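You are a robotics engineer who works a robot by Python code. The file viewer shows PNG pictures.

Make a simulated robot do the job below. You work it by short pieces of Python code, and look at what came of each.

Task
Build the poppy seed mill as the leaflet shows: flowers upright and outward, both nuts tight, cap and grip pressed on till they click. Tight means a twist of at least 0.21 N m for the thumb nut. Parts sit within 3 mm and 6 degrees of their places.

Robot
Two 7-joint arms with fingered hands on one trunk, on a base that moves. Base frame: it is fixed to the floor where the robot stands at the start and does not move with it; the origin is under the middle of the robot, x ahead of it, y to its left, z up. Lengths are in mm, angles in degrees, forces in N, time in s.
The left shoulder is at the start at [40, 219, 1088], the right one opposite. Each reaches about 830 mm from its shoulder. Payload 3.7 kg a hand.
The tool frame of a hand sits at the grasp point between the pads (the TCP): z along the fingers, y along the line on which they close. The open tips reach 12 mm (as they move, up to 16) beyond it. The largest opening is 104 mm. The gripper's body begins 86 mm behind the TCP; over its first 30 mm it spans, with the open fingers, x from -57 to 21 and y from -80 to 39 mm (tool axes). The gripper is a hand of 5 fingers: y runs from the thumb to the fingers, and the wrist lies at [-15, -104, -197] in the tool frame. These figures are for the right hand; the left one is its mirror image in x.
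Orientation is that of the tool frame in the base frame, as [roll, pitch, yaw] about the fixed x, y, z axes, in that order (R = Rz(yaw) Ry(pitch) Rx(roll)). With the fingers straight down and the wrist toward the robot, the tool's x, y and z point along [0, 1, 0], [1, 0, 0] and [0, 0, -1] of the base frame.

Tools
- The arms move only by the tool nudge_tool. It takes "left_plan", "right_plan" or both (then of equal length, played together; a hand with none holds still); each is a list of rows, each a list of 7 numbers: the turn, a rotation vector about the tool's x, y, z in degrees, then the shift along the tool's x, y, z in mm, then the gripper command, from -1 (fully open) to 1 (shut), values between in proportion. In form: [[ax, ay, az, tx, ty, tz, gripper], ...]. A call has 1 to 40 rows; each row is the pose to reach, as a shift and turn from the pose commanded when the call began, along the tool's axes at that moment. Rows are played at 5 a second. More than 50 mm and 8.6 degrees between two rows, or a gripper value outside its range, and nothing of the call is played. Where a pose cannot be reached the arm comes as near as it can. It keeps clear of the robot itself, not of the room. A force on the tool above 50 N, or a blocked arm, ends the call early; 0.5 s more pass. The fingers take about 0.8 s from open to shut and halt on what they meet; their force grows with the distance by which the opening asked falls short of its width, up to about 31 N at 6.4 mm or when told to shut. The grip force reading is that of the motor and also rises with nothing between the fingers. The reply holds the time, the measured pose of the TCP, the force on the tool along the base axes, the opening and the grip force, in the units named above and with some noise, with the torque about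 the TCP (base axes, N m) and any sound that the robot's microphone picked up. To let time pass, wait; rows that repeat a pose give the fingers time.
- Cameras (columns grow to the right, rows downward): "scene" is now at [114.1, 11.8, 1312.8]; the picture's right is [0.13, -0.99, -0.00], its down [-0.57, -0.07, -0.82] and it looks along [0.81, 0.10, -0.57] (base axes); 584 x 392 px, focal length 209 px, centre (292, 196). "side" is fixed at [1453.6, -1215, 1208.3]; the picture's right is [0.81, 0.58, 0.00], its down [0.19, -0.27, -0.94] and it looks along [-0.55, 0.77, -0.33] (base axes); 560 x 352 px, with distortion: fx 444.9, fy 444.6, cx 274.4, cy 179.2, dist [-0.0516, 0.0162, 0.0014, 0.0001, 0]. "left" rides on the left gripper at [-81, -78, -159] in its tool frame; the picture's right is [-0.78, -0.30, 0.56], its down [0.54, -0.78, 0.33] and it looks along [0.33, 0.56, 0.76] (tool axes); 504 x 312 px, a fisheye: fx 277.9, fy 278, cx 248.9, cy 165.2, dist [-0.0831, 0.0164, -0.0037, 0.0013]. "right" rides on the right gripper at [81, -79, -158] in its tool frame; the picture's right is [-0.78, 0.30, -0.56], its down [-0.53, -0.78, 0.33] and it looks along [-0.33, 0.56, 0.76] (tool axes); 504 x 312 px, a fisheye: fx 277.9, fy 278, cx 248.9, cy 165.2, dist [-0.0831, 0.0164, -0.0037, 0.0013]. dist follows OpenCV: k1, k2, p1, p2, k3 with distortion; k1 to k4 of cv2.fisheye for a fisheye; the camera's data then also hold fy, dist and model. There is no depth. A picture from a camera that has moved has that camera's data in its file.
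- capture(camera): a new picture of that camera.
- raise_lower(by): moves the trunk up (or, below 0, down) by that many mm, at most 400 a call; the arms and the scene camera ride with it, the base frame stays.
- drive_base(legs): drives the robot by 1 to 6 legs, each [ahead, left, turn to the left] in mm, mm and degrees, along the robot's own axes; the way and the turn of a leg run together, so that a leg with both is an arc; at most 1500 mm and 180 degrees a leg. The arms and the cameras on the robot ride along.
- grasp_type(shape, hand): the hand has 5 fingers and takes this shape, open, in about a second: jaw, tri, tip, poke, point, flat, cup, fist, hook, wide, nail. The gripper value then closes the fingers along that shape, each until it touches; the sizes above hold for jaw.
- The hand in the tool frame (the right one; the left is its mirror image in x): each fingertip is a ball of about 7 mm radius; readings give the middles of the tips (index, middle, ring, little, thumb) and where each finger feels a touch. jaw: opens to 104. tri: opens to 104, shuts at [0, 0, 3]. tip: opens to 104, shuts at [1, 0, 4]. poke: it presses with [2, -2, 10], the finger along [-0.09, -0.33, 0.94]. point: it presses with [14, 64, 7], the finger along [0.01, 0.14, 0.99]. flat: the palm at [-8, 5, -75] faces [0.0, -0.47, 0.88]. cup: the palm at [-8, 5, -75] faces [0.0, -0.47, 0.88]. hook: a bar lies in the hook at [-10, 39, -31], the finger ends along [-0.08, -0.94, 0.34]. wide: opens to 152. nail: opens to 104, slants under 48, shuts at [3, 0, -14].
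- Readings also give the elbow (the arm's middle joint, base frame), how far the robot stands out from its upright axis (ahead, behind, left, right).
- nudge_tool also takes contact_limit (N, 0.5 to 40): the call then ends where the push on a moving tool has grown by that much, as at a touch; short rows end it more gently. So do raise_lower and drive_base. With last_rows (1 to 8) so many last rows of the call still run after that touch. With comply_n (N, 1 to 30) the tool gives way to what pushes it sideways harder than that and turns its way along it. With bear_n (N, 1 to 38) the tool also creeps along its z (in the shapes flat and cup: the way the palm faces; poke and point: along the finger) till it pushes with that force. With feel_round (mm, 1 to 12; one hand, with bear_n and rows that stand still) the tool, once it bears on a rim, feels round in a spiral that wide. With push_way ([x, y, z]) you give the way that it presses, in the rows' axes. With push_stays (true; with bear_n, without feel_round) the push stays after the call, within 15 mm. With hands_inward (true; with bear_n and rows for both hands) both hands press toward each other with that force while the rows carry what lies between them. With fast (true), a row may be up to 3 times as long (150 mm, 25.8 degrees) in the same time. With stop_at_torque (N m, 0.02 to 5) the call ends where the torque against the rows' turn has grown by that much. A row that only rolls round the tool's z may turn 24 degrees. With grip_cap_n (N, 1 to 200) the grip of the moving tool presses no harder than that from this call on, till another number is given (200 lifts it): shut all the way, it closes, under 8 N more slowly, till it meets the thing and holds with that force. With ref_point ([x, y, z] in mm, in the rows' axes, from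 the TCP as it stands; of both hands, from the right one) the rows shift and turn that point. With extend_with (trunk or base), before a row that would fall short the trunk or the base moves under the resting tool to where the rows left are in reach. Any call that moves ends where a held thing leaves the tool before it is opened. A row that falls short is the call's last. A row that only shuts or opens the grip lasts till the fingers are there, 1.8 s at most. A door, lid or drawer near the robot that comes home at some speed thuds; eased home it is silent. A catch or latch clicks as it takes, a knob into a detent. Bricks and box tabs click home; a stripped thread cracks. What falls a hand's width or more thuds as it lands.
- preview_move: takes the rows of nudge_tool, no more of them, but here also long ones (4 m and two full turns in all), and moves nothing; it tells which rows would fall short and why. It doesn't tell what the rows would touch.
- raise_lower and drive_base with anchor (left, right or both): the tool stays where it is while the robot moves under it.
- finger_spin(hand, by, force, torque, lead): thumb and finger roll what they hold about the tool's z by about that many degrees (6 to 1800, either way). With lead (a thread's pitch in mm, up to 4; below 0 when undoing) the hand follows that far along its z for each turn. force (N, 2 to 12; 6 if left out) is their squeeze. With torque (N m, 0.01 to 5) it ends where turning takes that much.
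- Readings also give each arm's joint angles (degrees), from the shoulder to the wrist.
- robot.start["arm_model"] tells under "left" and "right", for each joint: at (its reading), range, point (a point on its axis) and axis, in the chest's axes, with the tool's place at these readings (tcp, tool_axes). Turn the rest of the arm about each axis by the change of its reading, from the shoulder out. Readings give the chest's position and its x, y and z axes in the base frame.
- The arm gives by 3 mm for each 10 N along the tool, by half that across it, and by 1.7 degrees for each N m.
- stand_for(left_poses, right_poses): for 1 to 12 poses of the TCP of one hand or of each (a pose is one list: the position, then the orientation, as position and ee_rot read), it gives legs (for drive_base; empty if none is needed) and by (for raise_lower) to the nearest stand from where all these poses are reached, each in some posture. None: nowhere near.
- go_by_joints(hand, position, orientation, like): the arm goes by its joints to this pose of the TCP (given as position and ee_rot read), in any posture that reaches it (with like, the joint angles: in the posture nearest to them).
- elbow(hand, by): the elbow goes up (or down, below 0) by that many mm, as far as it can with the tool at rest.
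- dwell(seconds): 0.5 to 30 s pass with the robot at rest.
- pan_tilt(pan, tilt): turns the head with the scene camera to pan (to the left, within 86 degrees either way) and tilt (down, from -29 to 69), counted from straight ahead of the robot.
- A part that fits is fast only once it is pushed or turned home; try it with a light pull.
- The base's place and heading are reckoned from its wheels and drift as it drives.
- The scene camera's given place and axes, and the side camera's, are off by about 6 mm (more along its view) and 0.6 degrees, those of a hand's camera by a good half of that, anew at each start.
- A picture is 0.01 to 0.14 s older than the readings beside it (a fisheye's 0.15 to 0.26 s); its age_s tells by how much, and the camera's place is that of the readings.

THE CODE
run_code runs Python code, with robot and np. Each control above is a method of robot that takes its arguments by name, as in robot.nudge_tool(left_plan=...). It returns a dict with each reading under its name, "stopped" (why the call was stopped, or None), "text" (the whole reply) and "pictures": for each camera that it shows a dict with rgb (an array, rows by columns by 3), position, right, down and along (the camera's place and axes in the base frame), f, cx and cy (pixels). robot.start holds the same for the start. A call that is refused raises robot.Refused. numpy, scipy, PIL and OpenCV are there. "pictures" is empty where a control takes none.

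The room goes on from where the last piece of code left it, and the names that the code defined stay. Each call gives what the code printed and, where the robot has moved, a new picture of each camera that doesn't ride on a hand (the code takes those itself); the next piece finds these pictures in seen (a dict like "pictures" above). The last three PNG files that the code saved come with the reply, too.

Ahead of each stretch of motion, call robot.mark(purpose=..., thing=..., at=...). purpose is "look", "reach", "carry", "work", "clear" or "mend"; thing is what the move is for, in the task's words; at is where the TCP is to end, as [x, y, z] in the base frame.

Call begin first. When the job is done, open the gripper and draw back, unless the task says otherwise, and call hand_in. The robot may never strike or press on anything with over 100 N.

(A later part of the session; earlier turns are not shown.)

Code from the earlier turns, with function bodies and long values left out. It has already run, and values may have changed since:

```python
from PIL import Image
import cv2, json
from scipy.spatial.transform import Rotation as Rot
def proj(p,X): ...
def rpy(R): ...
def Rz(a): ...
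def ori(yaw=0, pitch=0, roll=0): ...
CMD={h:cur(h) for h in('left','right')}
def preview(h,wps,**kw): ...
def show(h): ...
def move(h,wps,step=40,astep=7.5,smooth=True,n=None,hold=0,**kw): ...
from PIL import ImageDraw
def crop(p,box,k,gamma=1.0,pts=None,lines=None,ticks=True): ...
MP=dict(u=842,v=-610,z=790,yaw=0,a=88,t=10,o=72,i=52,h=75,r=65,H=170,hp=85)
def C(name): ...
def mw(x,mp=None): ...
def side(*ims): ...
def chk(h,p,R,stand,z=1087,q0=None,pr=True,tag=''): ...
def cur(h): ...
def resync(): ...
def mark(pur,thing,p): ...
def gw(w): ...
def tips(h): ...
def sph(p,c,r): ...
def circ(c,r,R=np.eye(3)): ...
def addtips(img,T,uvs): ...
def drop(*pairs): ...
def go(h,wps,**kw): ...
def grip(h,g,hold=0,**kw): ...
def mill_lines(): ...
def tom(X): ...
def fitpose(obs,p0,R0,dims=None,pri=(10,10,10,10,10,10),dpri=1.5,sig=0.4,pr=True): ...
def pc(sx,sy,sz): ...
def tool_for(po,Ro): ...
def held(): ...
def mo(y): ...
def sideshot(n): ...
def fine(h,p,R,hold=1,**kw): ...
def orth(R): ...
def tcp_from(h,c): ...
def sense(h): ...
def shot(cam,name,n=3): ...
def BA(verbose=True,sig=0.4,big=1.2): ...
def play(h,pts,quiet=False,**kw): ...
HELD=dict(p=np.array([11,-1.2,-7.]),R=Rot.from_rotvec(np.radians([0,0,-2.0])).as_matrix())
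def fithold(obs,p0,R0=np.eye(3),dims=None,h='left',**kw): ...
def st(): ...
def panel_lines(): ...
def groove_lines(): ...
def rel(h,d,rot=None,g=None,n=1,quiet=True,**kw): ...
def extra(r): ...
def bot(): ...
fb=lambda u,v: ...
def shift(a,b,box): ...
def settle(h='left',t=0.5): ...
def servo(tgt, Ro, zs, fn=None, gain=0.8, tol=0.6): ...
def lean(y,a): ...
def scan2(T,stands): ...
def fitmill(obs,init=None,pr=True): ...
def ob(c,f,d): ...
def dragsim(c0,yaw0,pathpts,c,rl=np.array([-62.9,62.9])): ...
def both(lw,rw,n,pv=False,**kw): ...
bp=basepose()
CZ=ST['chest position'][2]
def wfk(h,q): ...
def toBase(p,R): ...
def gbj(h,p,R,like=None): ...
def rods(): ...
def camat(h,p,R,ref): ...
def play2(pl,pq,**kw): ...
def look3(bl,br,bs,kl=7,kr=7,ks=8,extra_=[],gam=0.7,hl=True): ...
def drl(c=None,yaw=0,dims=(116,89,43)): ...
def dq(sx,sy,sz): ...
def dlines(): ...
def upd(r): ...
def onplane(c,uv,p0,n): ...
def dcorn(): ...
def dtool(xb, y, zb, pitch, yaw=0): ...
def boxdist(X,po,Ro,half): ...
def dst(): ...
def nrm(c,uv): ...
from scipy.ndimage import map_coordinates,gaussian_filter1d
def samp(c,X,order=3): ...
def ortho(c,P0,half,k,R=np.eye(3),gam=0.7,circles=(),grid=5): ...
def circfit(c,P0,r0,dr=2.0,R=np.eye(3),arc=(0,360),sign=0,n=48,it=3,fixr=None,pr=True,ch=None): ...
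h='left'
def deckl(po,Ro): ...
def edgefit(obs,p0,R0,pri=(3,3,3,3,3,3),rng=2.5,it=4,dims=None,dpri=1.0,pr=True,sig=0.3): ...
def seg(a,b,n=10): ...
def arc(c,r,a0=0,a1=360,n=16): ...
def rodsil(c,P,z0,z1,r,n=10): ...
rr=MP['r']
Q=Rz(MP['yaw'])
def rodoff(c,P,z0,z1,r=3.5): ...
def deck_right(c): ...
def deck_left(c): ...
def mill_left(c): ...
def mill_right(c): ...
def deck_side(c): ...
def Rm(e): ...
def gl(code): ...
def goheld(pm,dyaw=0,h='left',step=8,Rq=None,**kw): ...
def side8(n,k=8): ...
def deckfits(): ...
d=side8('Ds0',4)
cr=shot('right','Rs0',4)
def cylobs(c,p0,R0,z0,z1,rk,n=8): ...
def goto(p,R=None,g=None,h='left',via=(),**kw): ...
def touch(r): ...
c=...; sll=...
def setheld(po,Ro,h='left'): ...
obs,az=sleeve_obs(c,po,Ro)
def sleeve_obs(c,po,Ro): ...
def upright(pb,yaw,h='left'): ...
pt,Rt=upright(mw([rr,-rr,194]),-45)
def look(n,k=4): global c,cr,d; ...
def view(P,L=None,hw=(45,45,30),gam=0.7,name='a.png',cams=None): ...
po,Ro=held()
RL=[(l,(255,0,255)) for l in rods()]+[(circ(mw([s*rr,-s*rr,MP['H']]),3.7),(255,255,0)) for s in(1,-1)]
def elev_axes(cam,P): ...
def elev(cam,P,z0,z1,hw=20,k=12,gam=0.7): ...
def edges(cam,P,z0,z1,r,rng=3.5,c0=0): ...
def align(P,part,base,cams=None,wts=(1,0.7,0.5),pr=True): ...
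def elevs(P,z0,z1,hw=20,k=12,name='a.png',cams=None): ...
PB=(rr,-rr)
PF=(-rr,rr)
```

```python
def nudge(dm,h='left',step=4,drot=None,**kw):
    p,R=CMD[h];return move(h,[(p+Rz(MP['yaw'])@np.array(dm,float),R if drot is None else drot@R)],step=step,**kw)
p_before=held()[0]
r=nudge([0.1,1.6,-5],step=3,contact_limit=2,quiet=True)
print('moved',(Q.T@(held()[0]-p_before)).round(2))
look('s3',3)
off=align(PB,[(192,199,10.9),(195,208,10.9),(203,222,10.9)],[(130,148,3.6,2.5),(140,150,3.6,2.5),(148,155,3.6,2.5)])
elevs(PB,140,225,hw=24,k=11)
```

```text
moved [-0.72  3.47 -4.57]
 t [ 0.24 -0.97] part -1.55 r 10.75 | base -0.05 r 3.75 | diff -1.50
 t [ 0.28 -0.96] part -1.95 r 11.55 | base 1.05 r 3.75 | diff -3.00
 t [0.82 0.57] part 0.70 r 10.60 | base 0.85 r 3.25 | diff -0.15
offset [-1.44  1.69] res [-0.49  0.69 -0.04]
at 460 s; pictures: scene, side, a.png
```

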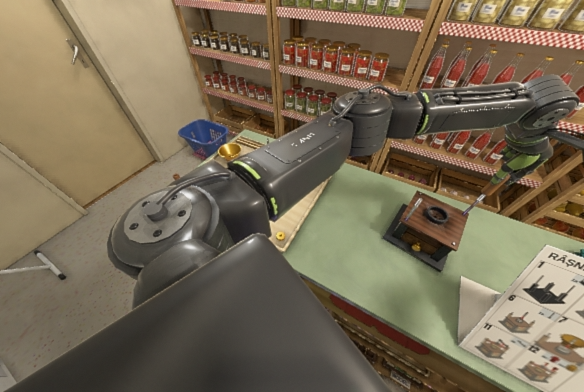

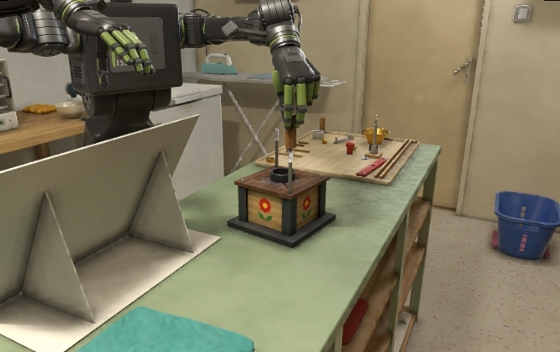

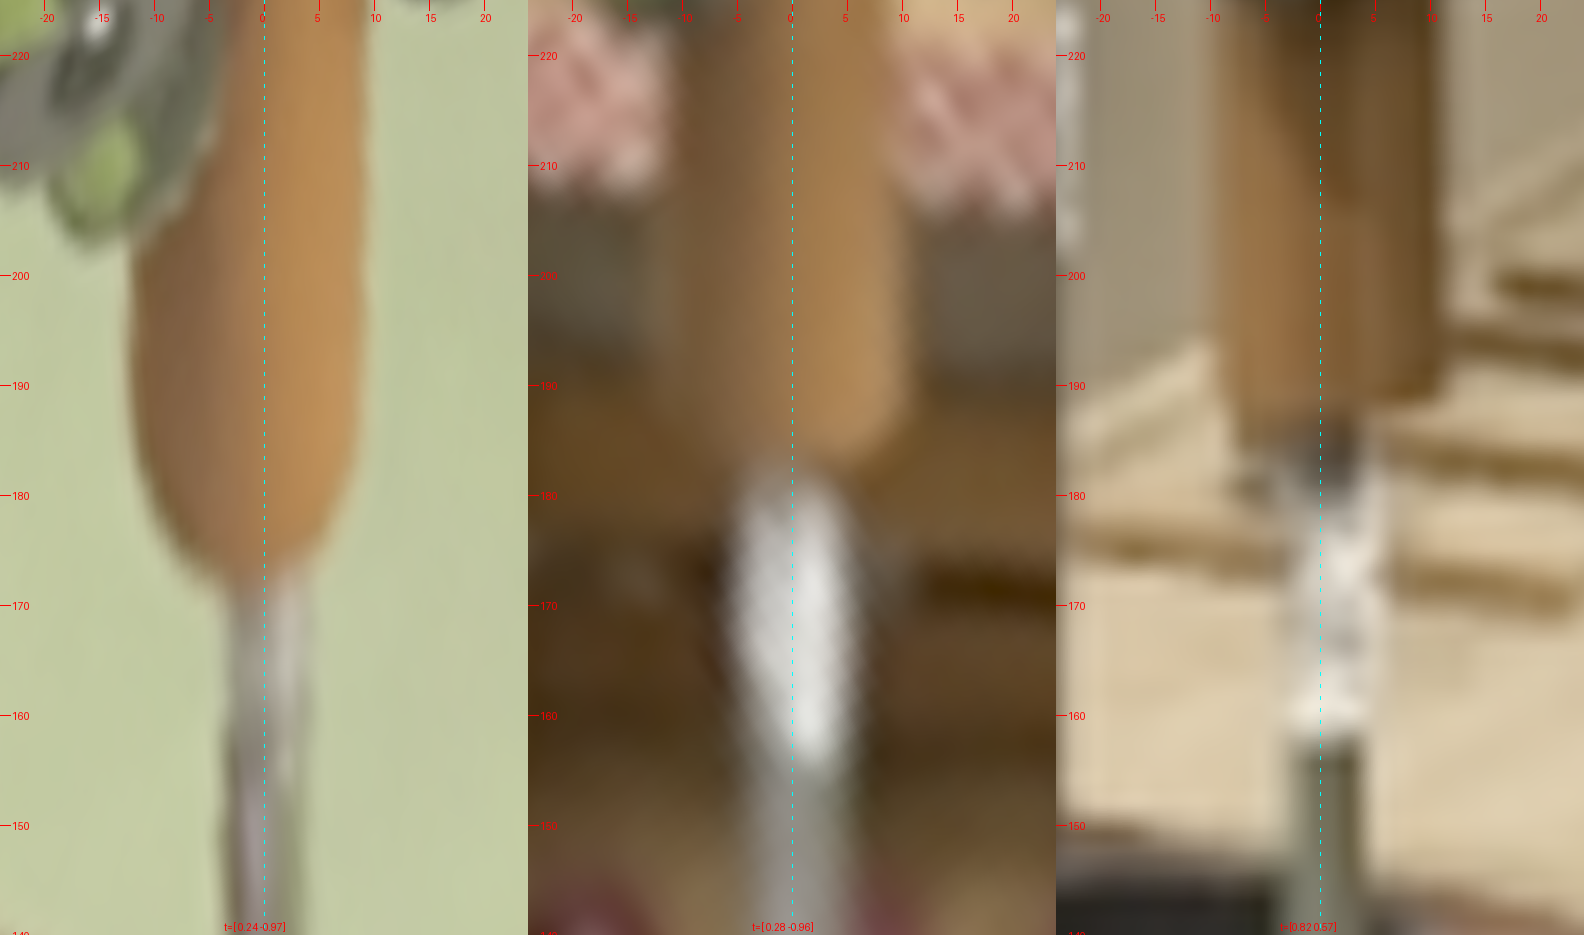

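```python
show(h);p_before=held()[0];print(tom(p_before))
TGT=tom(p_before)[:2]+[0.8,-1.5];print('target',TGT)
r=nudge([0.6,-0.9,-1.5],step=3,contact_limit=2)
print('moved',(Q.T@(held()[0]-p_before)).round(2),tom(held()[0]))
```

```text
left t 458.6 pos [ 884.2 -669.3 1036.8] err [ 0.7 -0.1  0.4] rot err [-0.2 -0.3 -0. ] F [-0.1 -0.8  0.1] T [-0.   -0.03 -0.02] w 11.0 gf 8.5 q [91.2, 8.8, -83.4, 48.4, 72.5, -61.2, 19.7]
[ 64.03415848 -61.44154165 189.36826661]
target [ 64.83415848 -62.94154165]
left t 462.2 pos [ 885.7 -670.9 1035.4] err [ 1.8 -0.7  0.5] rot err [-0.2 -0.2 -0. ] F [ 0.8  0.8 -0.2] T [0. 0. 0.] w 12.6 gf 8.7 q [91.0, 8.6, -83.3, 47.8, 72.5, -61.0, 19.4]
moved [ 1.65 -1.31 -1.38] [ 65.67982953 -62.75535656 187.98953402]
at 462 s; pictures: scene, side
```

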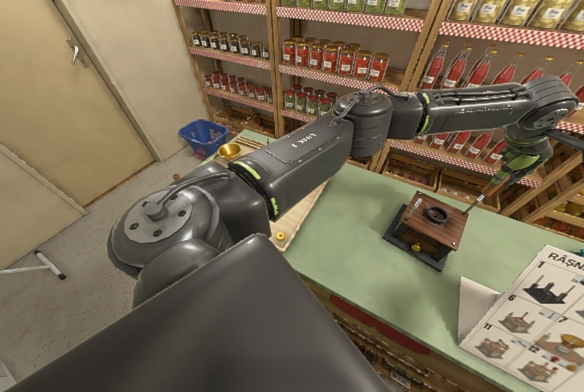

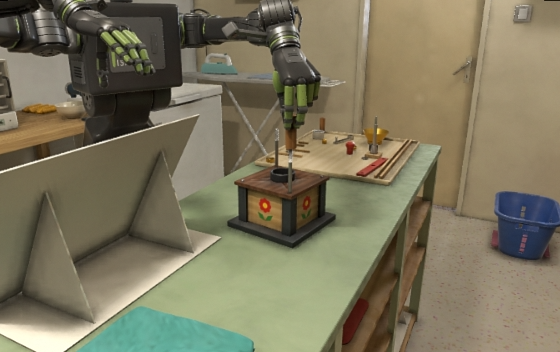

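```python
look('s4',3)
off=align(PB,[(191,198,10.9),(195,208,10.9),(203,222,10.9)],[(130,148,3.6,2.5),(140,150,3.6,2.5),(148,155,3.6,2.5)])
if np.linalg.norm(off)<1.2:
    r=nudge([-0.3,0,-14],step=2.5,contact_limit=2)
    print(tom(held()[0]));look('s5',3)
elevs(PB,140,225,hw=24,k=11)
```

```text
t [ 0.26 -0.97] part 1.05 r 10.55 | base 1.05 r 3.75 | diff 0.00
 t [ 0.28 -0.96] part -0.10 r 11.40 | base 1.10 r 3.80 | diff -1.20
 t [0.82 0.57] part 1.90 r 10.70 | base 0.85 r 3.25 | diff 1.05
offset [0.8  0.63] res [-0.4   0.57 -0.02]
left t 467.1 pos [ 885.3 -669.8 1022.5] err [1.7 0.3 1.6] rot err [-0.2 -0.2  0.1] F [-0.1  0.3 -0.6] T [-0.02  0.01 -0.02] w 12.0 gf 8.7 q [89.7, 8.8, -83.5, 48.3, 71.6, -59.9, 20.0]
[ 65.12569761 -61.73597127 175.09367431]
at 468 s; pictures: scene, side, a.png
```

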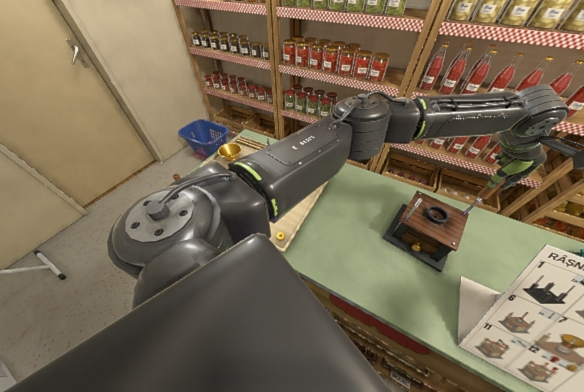

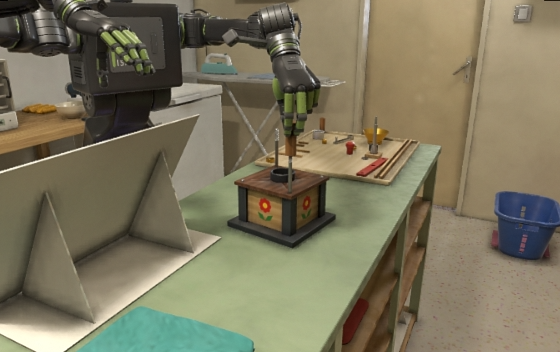

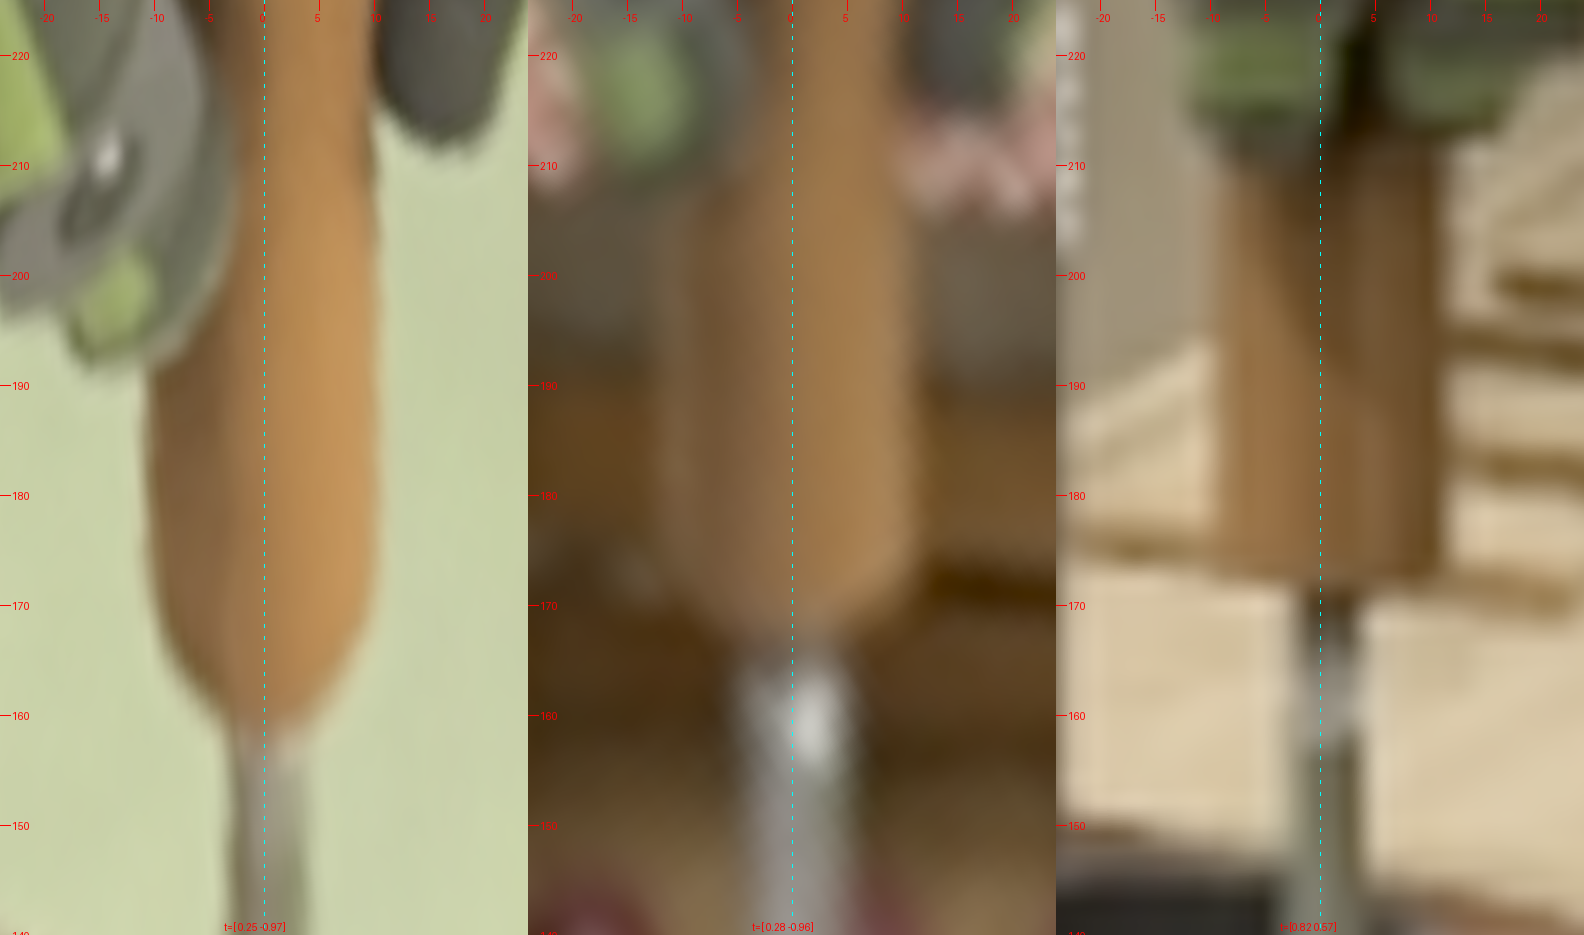

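```python
r=nudge([-0.5,-0.6,-76],step=6,contact_limit=3,quiet=True);print(tom(held()[0]))
if not r['stopped']: r=nudge([0,0,-10],step=2,contact_limit=2.5)
print(tom(held()[0]));look('s6',3)
view(mw([rr,-rr,130]),None,(80,50,35))
for y in(10,20,30,40): chk('left',[612,266,842],ori(y),bp,z=CZ,tag='sl2 %d'%y)
p,R=CMD[h]
preview(h,[(p+[0,0,75],R),([830,-440,1030],ori(-30)),([770,-150,1010],ori(0)),([680,120,960],ori(25)),([614,266,892],ori(35))])
```

```text
[ 63.59954293 -62.10155461  97.48565573]
left t 475.1 pos [ 885.2 -670.4  940.8] err [0. 0. 0.] rot err [0. 0. 0.] F [-0.2 -1.3  1.7] T [-0.03  0.02  0.  ] w 14.1 gf 8.8 q [82.1, 7.8, -86.4, 46.0, 68.2, -51.9, 21.1]
  | stopped in row 5 (left hand): the force on the tool changed by as much as was asked; the commanded pose now lies on the row's line, as far along as the tool got
[ 65.03420049 -62.09098632  93.37494735]
sl2 10     left err 0 margin 16 [ 121  131 -114   60   98  -51  -44] elbow [ 308.   54. 1095.]
sl2 20     left err 0 margin 16 [ 113  131 -117   66   95  -41  -26] elbow [ 295.   58. 1116.]
sl2 30     left err 0 margin 16 [ 107  131 -119   72   87  -34   -4] elbow [ 291.   62. 1135.]
sl2 40     left err 0 margin 39 [  11  108 -101   76   94   17   61] elbow [ 463.   50. 1278.]
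29 rows: every row is in reach
left fingertips at the last pose, as now bent (base frame): [[569.0, 364.0, 888.0], [558.0, 379.0, 889.0], [535.0, 378.0, 958.0], [525.0, 386.0, 962.0], [544.0, 352.0, 889.0]]
at 478 s; pictures: scene, side, a.png
```

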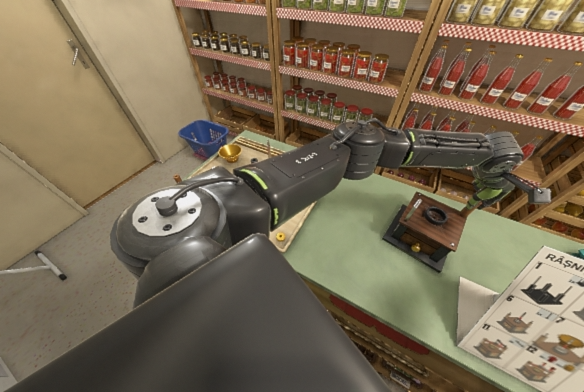

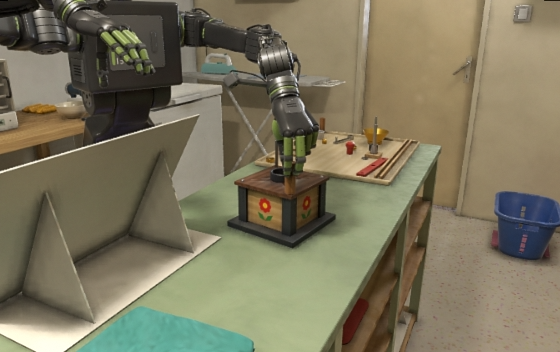

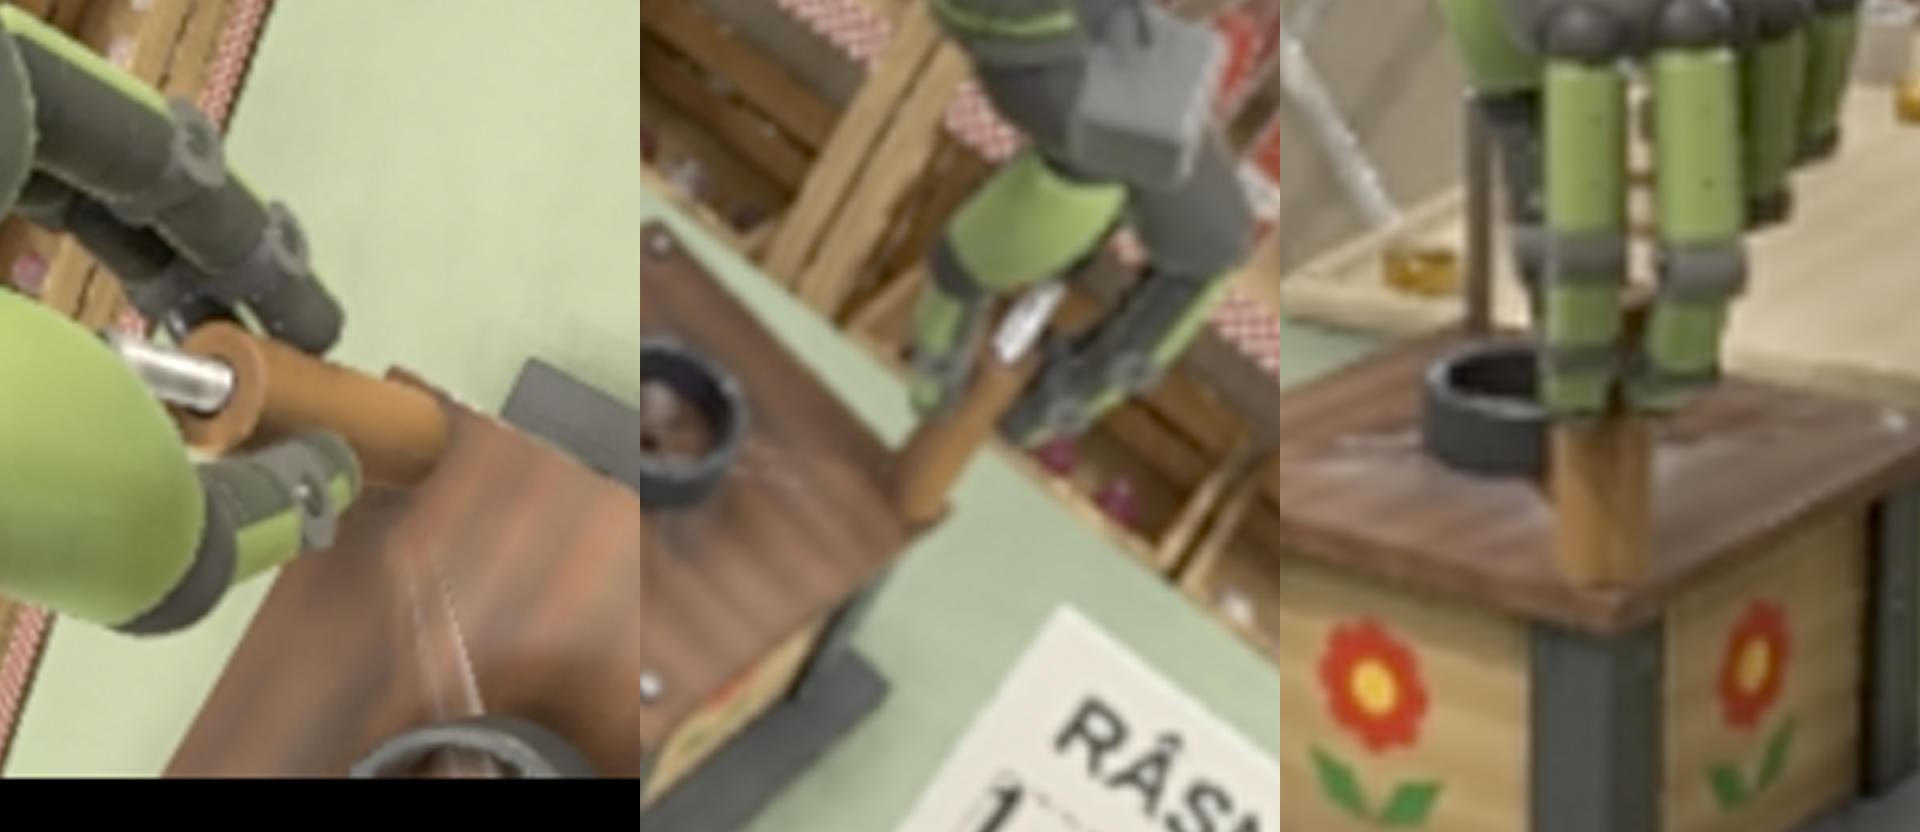

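```python
p,R=CMD[h]
mark('clear','sleeve',p+[0,0,75])
r=grip(h,gw(40),quiet=True)
r=move(h,[(p+[0,0,72],R)],step=25,quiet=True)
mark('reach','sleeve',[613,266,840])
r=move(h,[([830,-440,1035],ori(-30)),([770,-150,1010],ori(0)),([680,120,960],ori(25)),([613,266,890],ori(35),gw(42))],step=42)
settle(h,0.6);show(h)
c=shot('left','Ls7',5)
p0=np.array([612,266,787.5])
crop(c,(120,60,504,312),4,0.8,lines=sll(p0,np.eye(3))+[circ([629.5,185.9,815],22)]).save('a.png')
```

```text
left t 486.5 pos [610.8 267.1 890.8] err [-2.2  1.1  0.8] rot err [-0.   0.1 -0.1] F [-1.   1.  -0.1] T [ 0.01 -0.02 -0.03] w 41.3 gf 0.1 q [94.3, 130.5, -111.9, 78.1, 84.7, -34.6, 10.0]
left t 487.2 pos [611.  267.3 890.5] err [-2.   1.3  0.5] rot err [-0.1  0.1 -0.1] F [0.3 0.  0.5] T [-0.02 -0.01 -0.02] w 41.3 gf 0.0 q [94.4, 130.5, -112.0, 78.0, 84.7, -34.6, 9.9]
at 488 s; pictures: scene, side, a.png
```

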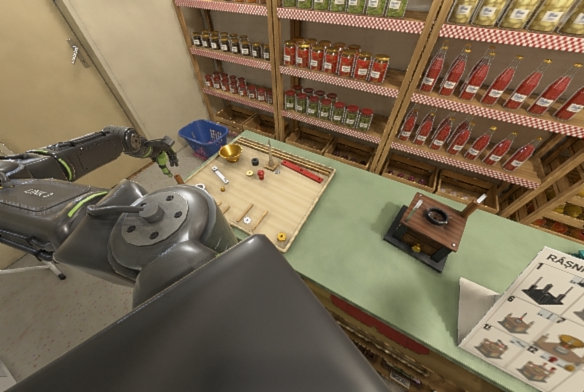

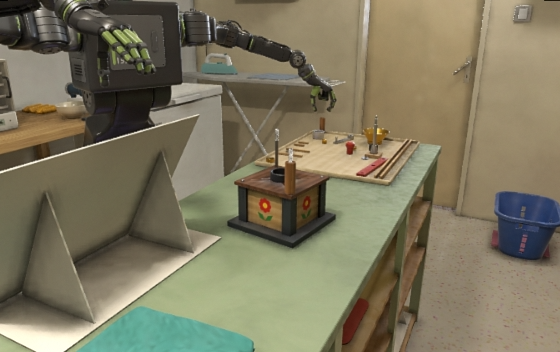

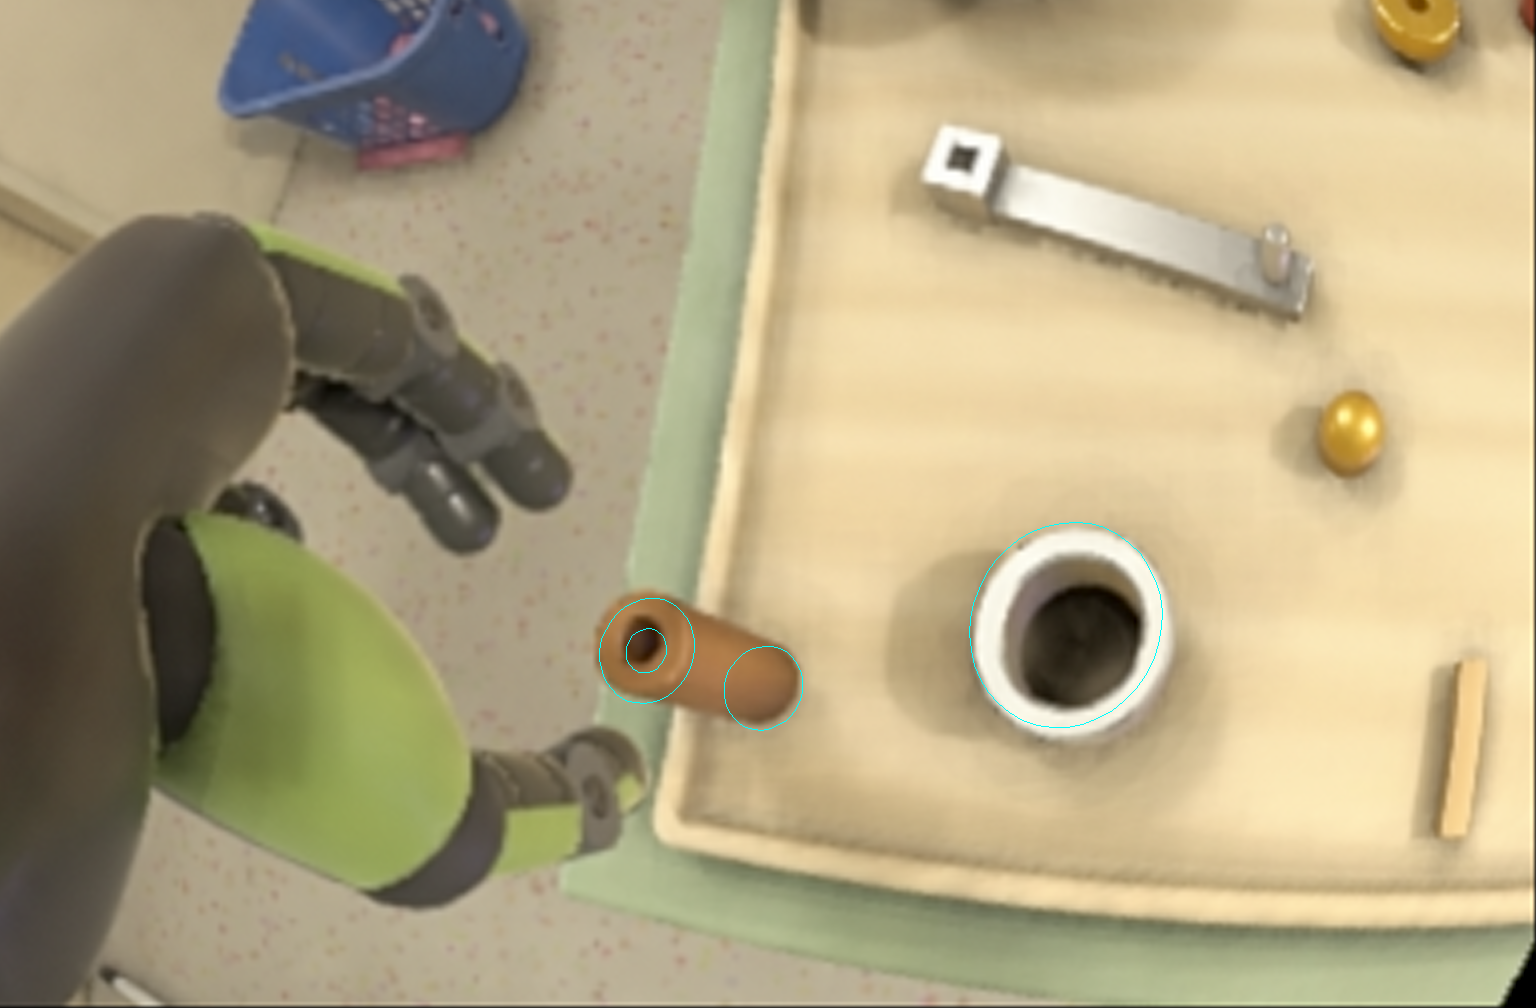

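```python
p0=np.array([613.5,267,787.5]);obs,az=cylobs(c,p0,np.eye(3),5,58,0)
obs+=[(c,lambda d:arc([0,0,0],d[0],az-80,az+80,10)),(c,lambda d:arc([0,0,d[2]],d[0],az+100,az+260,10)),(c,lambda d:arc([0,0,d[2]],d[1],0,360,14))]
pS,RS,dS=edgefit(obs,p0,np.eye(3),pri=(.01,.01,.01,3,3,1),dims=[10.87,4.6,64.4],dpri=0.3);print(pS)
Rg=ori(35);tg=np.array([pS[0],pS[1],841])-0.0*Rg[:,1]-0.5*Rg[:,0]
print(tg,cur(h)[0])
r=goto(tg,Rg,gw(40),via=[(tg+[0,0,25],Rg)],step=12,contact_limit=3)
if not r['stopped']:
    r=grip(h,1,hold=1,grip_cap_n=9);touch(r)
    p2,R2=cur(h);HELD.update(p=R2.T@(pS-p2),R=R2.T);print(HELD['p'])
    mark('carry','sleeve',mw([-rr,rr,92.5+53]))
    p,R=CMD[h]
    r=move(h,[(p+[0,0,10],R),(p+[5,-3,60],R)],step=15)
    r=settle(h,0.4);touch(r)
    c=shot('left','Ls8',4)
    po,Ro=held()
    po,Ro,_=edgefit(sleeve_obs(c,po,Ro),po,Ro,pri=(3,3,.01,3,3,.7),dims=[10.9],dpri=0.1,rng=3.5);setheld(po,Ro)
    crop(c,(200,140,360,290),7,0.8,lines=sll(*held())).save('a.png')
```

```text
edgefit [ 0.    0.    0.   -0.01  0.32  0.5 ] dims [10.99  4.74 64.54] sd [0.01 0.01 0.01 0.11 0.51 1.02 0.09 0.12 0.29] mean res [-0.11, -0.08, 0.05, -0.02, 0.11]
[613.48935617 267.32473346 787.99755233]
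[613.77614439 266.91515744 841.        ] [610.97268433 267.26762204 890.53558561]
left t 492.1 pos [614.2 263.6 839.8] err [-1.6 -2.1 -0.6] rot err [-0.3  0.2  0.3] F [ 0.7 -0.1  0. ] T [0.   0.01 0.  ] w 40.6 gf 0.0 q [99.9, 128.1, -122.3, 74.1, 83.0, -28.4, 11.7]
left t 494.0 pos [614.1 263.1 839.5] err [-1.7 -2.6 -1. ] rot err [-0.3  0.2  0.2] F [0.3 0.1 0.3] T [0.   0.01 0.02] w 12.7 gf 9.6 q [99.8, 128.1, -122.3, 74.2, 82.8, -28.3, 11.9]
['left_touch: [[-2.8, 3.8, 2.2], [7.9, 10.8, 3.7], -, -, [0.3, -7.5, 2.0]]'] [[-8.2, 5.5, 3.1], [9.3, 15.7, 4.5], [-0.4, -12.6, 1.9]]
[ 3.96978336  2.12459943 51.49632671]
left t 495.6 pos [620.2 261.6 900.6] err [-0.6 -1.   0.1] rot err [-0.2  0.1  0.2] F [-0.8  0.2  0.2] T [-0.04 -0.03  0.03] w 12.1 gf 8.8 q [93.8, 130.2, -110.6, 79.8, 82.0, -36.0, 13.9]
Traceback (most recent call last):
  File "code177", line 13, in <module>
    r=settle(h,0.4);touch(r)
  File "code74", line 10, in settle
    r=upd(robot.dwell(seconds=t));sense(h);return r
          ~~~~~~~~~~~^^^^^^^^^^^
Refused: 0.4 is not a number from 0.5 to 30
at 496 s; pictures: scene, side
```

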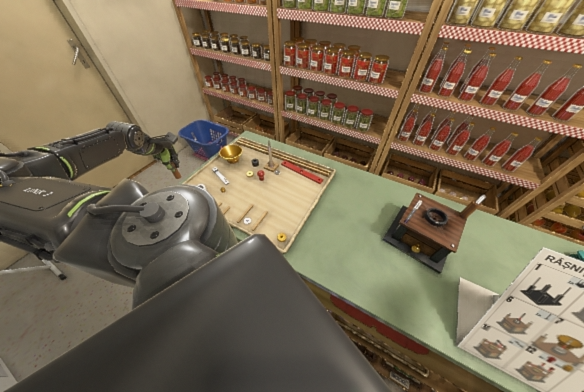

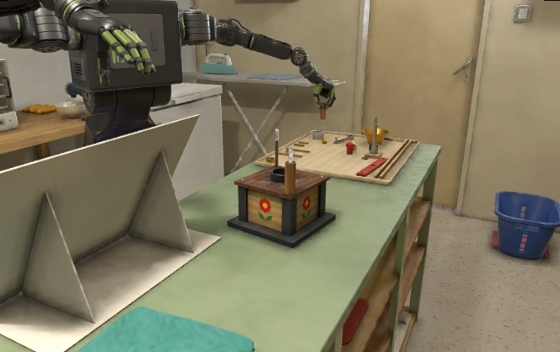

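```python
c=shot('left','Ls8',2);c=shot('left','Ls8',4);touch(r)
po,Ro=held()
a0=crop(c,(200,140,360,290),6,0.8,lines=sll(*held()))
po,Ro,_=edgefit(sleeve_obs(c,po,Ro),po,Ro,pri=(3,3,.01,3,3,.7),dims=[10.9],dpri=0.1,rng=3.5);setheld(po,Ro)
side(a0,crop(c,(200,140,360,290),6,0.8,lines=sll(*held()))).save('a.png')
```

```text
['left_touch: [[-2.6, 3.5, 2.8], [8.5, 10.2, 3.1], -, -, [1.1, -8.3, 2.7]]'] [[-9.1, 4.7, 2.8], [8.9, 14.8, 4.0], [-1.3, -13.8, 1.9]]
edgefit [ 0.33  6.52  0.   -4.48  0.79  0.99] dims [10.9] sd [0.54 0.27 0.01 0.17 0.65 1.3  0.09] mean res [-0.51, 0.13, 0.55, 0.29]
held [ 7.2  -1.07 50.51] axis in tool [-0.073  0.085 -0.994]
at 498 s; pictures: a.png
```

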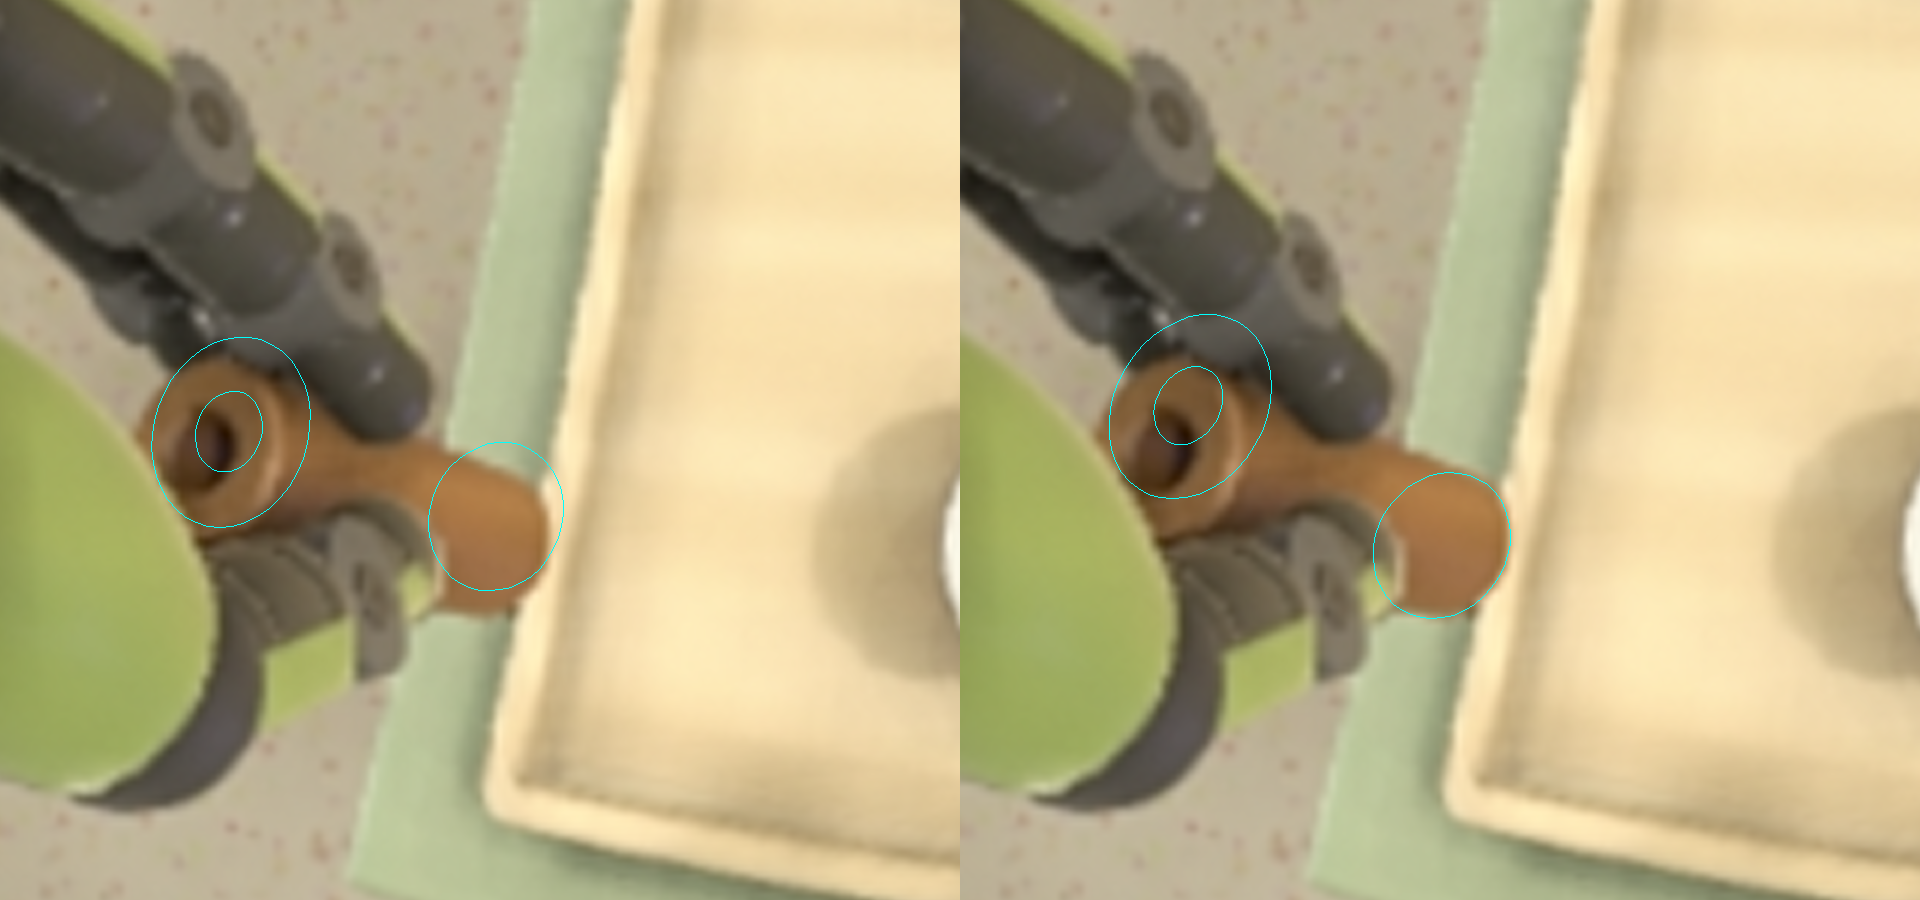

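```python
c0=C('Ls8')
r=settle(h,1.0);touch(r)
c=shot('left','Ls9',4)
p,R=cur(h)
HELD.update(p=np.array([7.0,-0.8,51.3]),R=R.T@np.eye(3))
for cam in(c0,c):
    po,Ro=p+R@np.array([7.0,-0.8,51.3]),np.eye(3)
    po,Ro,_=edgefit(sleeve_obs(cam,po,Ro),po,Ro,pri=(3,3,.01,3,3,.5),dims=[10.9],dpri=0.1,rng=2);setheld(po,Ro)
side(crop(c0,(200,140,360,290),6,0.8),crop(c,(200,140,360,290),6,0.8,lines=sll(*held()))).save('a.png')
```

```text
['left_touch: [[-1.5, 5.5, 3.8], [8.8, 9.9, 3.5], -, -, [1.6, -9.2, 1.4]]'] [[-8.9, 6.0, 3.5], [8.7, 15.2, 2.4], [0.1, -14.9, 2.8]]
edgefit [-1.67  1.04  0.    0.35 -0.12 -0.16] dims [10.83] sd [0.28 0.17 0.01 0.11 0.34 0.51 0.09] mean res [0.0, -0.04, -0.39, 0.16]
held [ 6.7  -0.59 51.46] axis in tool [ 0.011  0.03  -1.   ]
edgefit [-0.53 -0.55  0.    1.    0.56 -0.11] dims [10.81] sd [0.27 0.16 0.01 0.12 0.33 0.5  0.11] mean res [-0.07, 0.04, -0.49, 0.16]
held [ 6.88  0.34 51.4 ] axis in tool [ 0.01  -0.004 -1.   ]
at 502 s; pictures: scene, side, a.png
```

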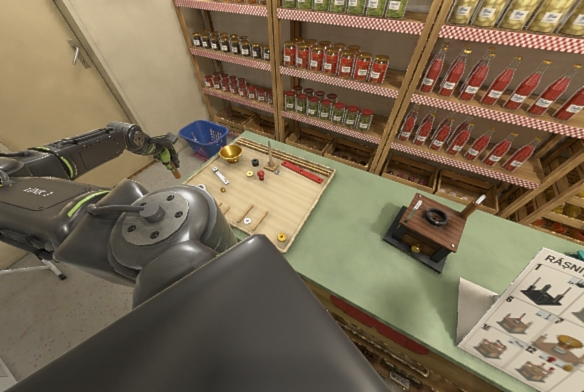

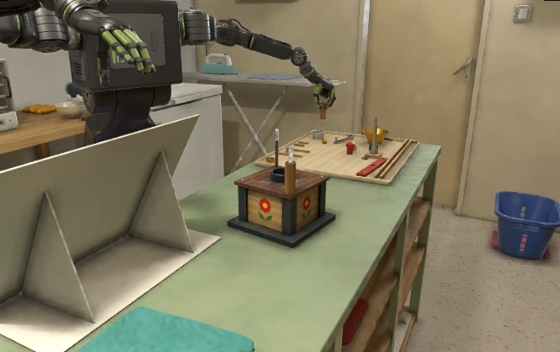

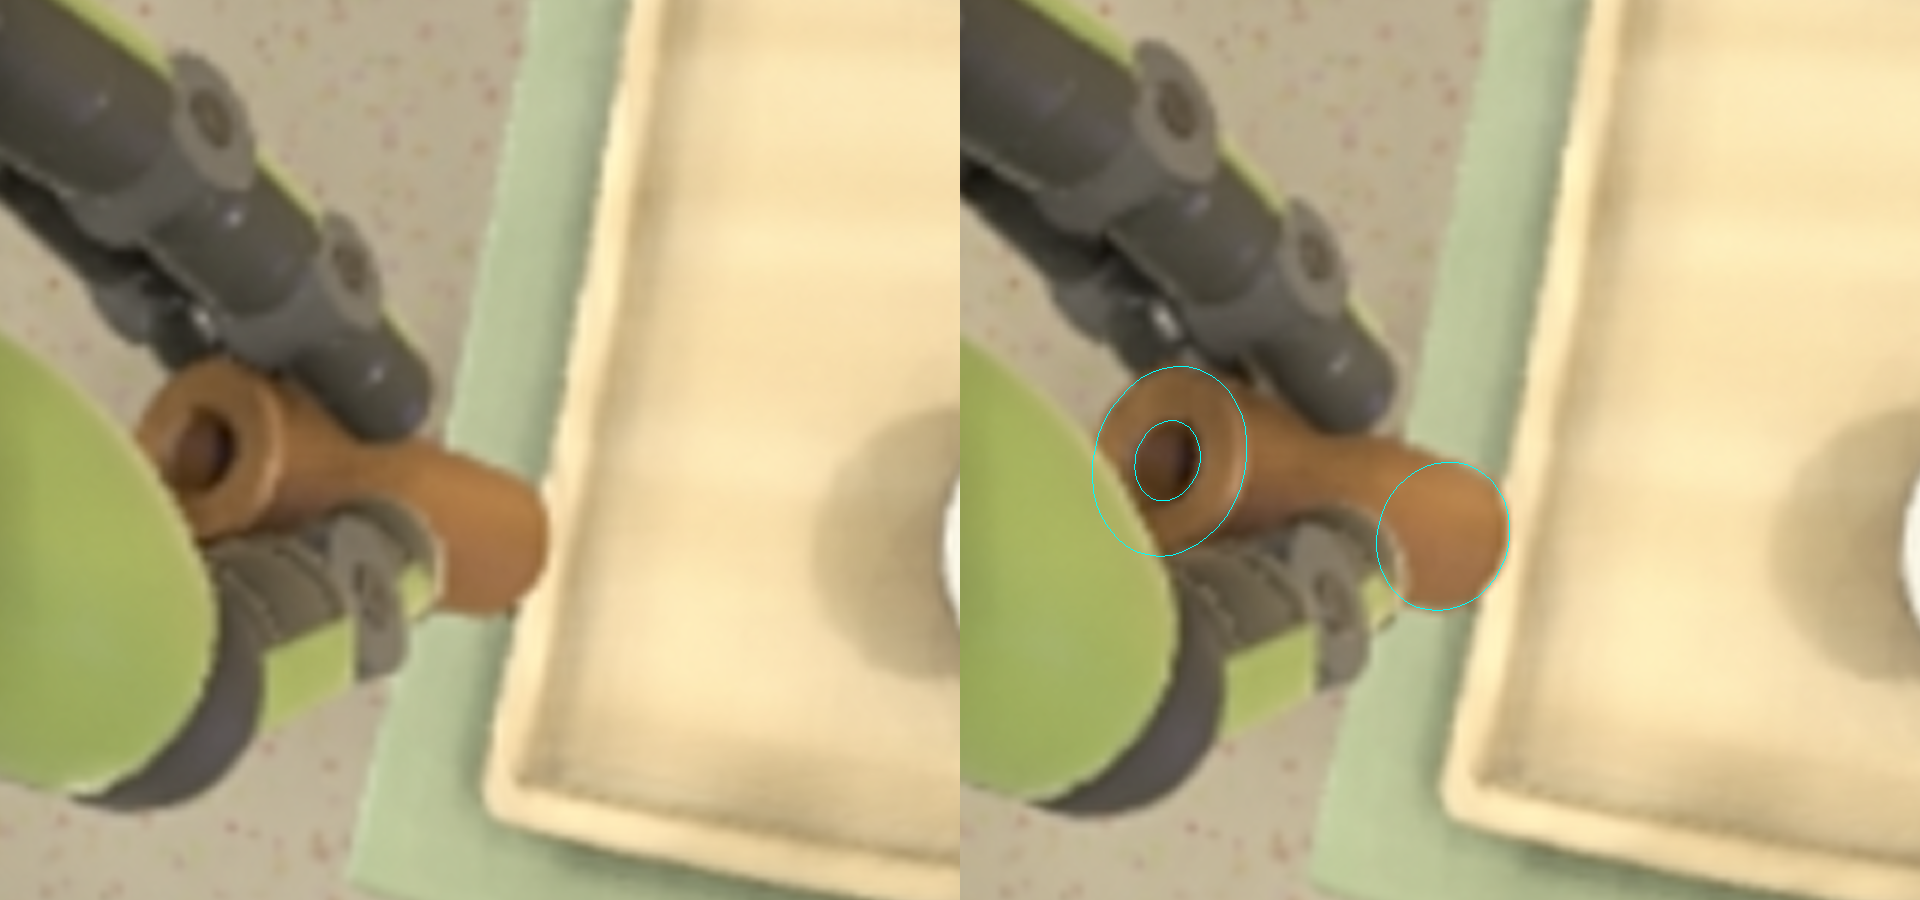

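```python
pt,Rt=upright(mw([-rr+0.5,rr,193]),0);print(pt,rpy(Rt))
r=move(h,[([690,120,990],ori(25)),([775,-150,1045],ori(8)),([790,-420,1056],Rt),(pt+[0,6,12],Rt)],step=34,grip_cap_n=6.5,quiet=True)
r=move(h,[(pt,Rt)],step=5)
r=settle(h,0.6);show(h);touch(r)
look('s10',3)
po,Ro=held()
po,Ro,_=edgefit(sleeve_obs(c,po,Ro),po,Ro,pri=(3,3,.01,3,3,.5),dims=[10.9],dpri=0.1,rng=3);setheld(po,Ro);print(tom(po),(Q.T@Ro[:,2]).round(3))
view(mw([-rr,rr,200]),sll(po,Ro)+RL,(50,35,25),name='b.png')
off=align(PF,[(194,199,10.9),(198,210,10.9),(203,225,10.9)],[(130,148,3.6,2.5),(135,150,3.6,2.5),(140,152,3.6,2.5)])
elevs(PF,130,235,hw=24,k=11)
```

```text
[ 784.90102728 -529.13888944 1040.10620341] [-179.75173445   -0.59115492   89.99871923]
left t 510.9 pos [ 785.  -530.2 1040. ] err [ 0.1 -1.  -0.1] rot err [ 0. -0.  0.] F [ 0.9 -0.2 -0.3] T [0.   0.03 0.  ] w 10.8 gf 6.3 q [87.1, 29.3, -79.2, 100.0, 51.6, -100.2, 86.5]
left t 511.6 pos [ 784.9 -530.1 1039.9] err [-0.  -1.  -0.2] rot err [ 0.1 -0.   0. ] F [ 0.2  0.5 -0.4] T [-0.01 -0.01  0.02] w 12.4 gf 4.4 q [87.1, 29.3, -79.2, 100.0, 51.6, -100.2, 86.5]
['left_touch: [[-3.4, 5.1, 4.0], [7.5, 10.0, 3.3], -, -, [1.1, -8.3, 3.4]]'] [[-9.1, 6.4, 3.8], [8.8, 15.1, 2.7], [-1.5, -15.2, 2.7]]
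edgefit [ 0.3  -0.65  0.    0.77 -0.72  0.15] dims [10.87] sd [0.26 0.15 0.01 0.11 0.33 0.5  0.08] mean res [-0.1, 0.06, -0.13, 0.28]
held [ 5.85  0.54 51.24] axis in tool [ 0.013 -0.017 -1.   ]
[-61.82431552  61.02065014 193.07774755] [-0.013 -0.001  1.   ]
 t [ 0.87 -0.49] part 1.95 r 10.85 | base 1.40 r 3.40 | diff 0.55
 t [ 0.66 -0.75] part 0.70 r 10.60 | base -0.15 r 4.15 | diff 0.85
 t [0.8 0.6] part -0.95 r 10.45 | base -0.65 r 3.55 | diff -0.30
offset [ 0.19 -0.86] res [ 0.04 -0.05 -0.03]
at 513 s; pictures: scene, side, b.png, a.png
```

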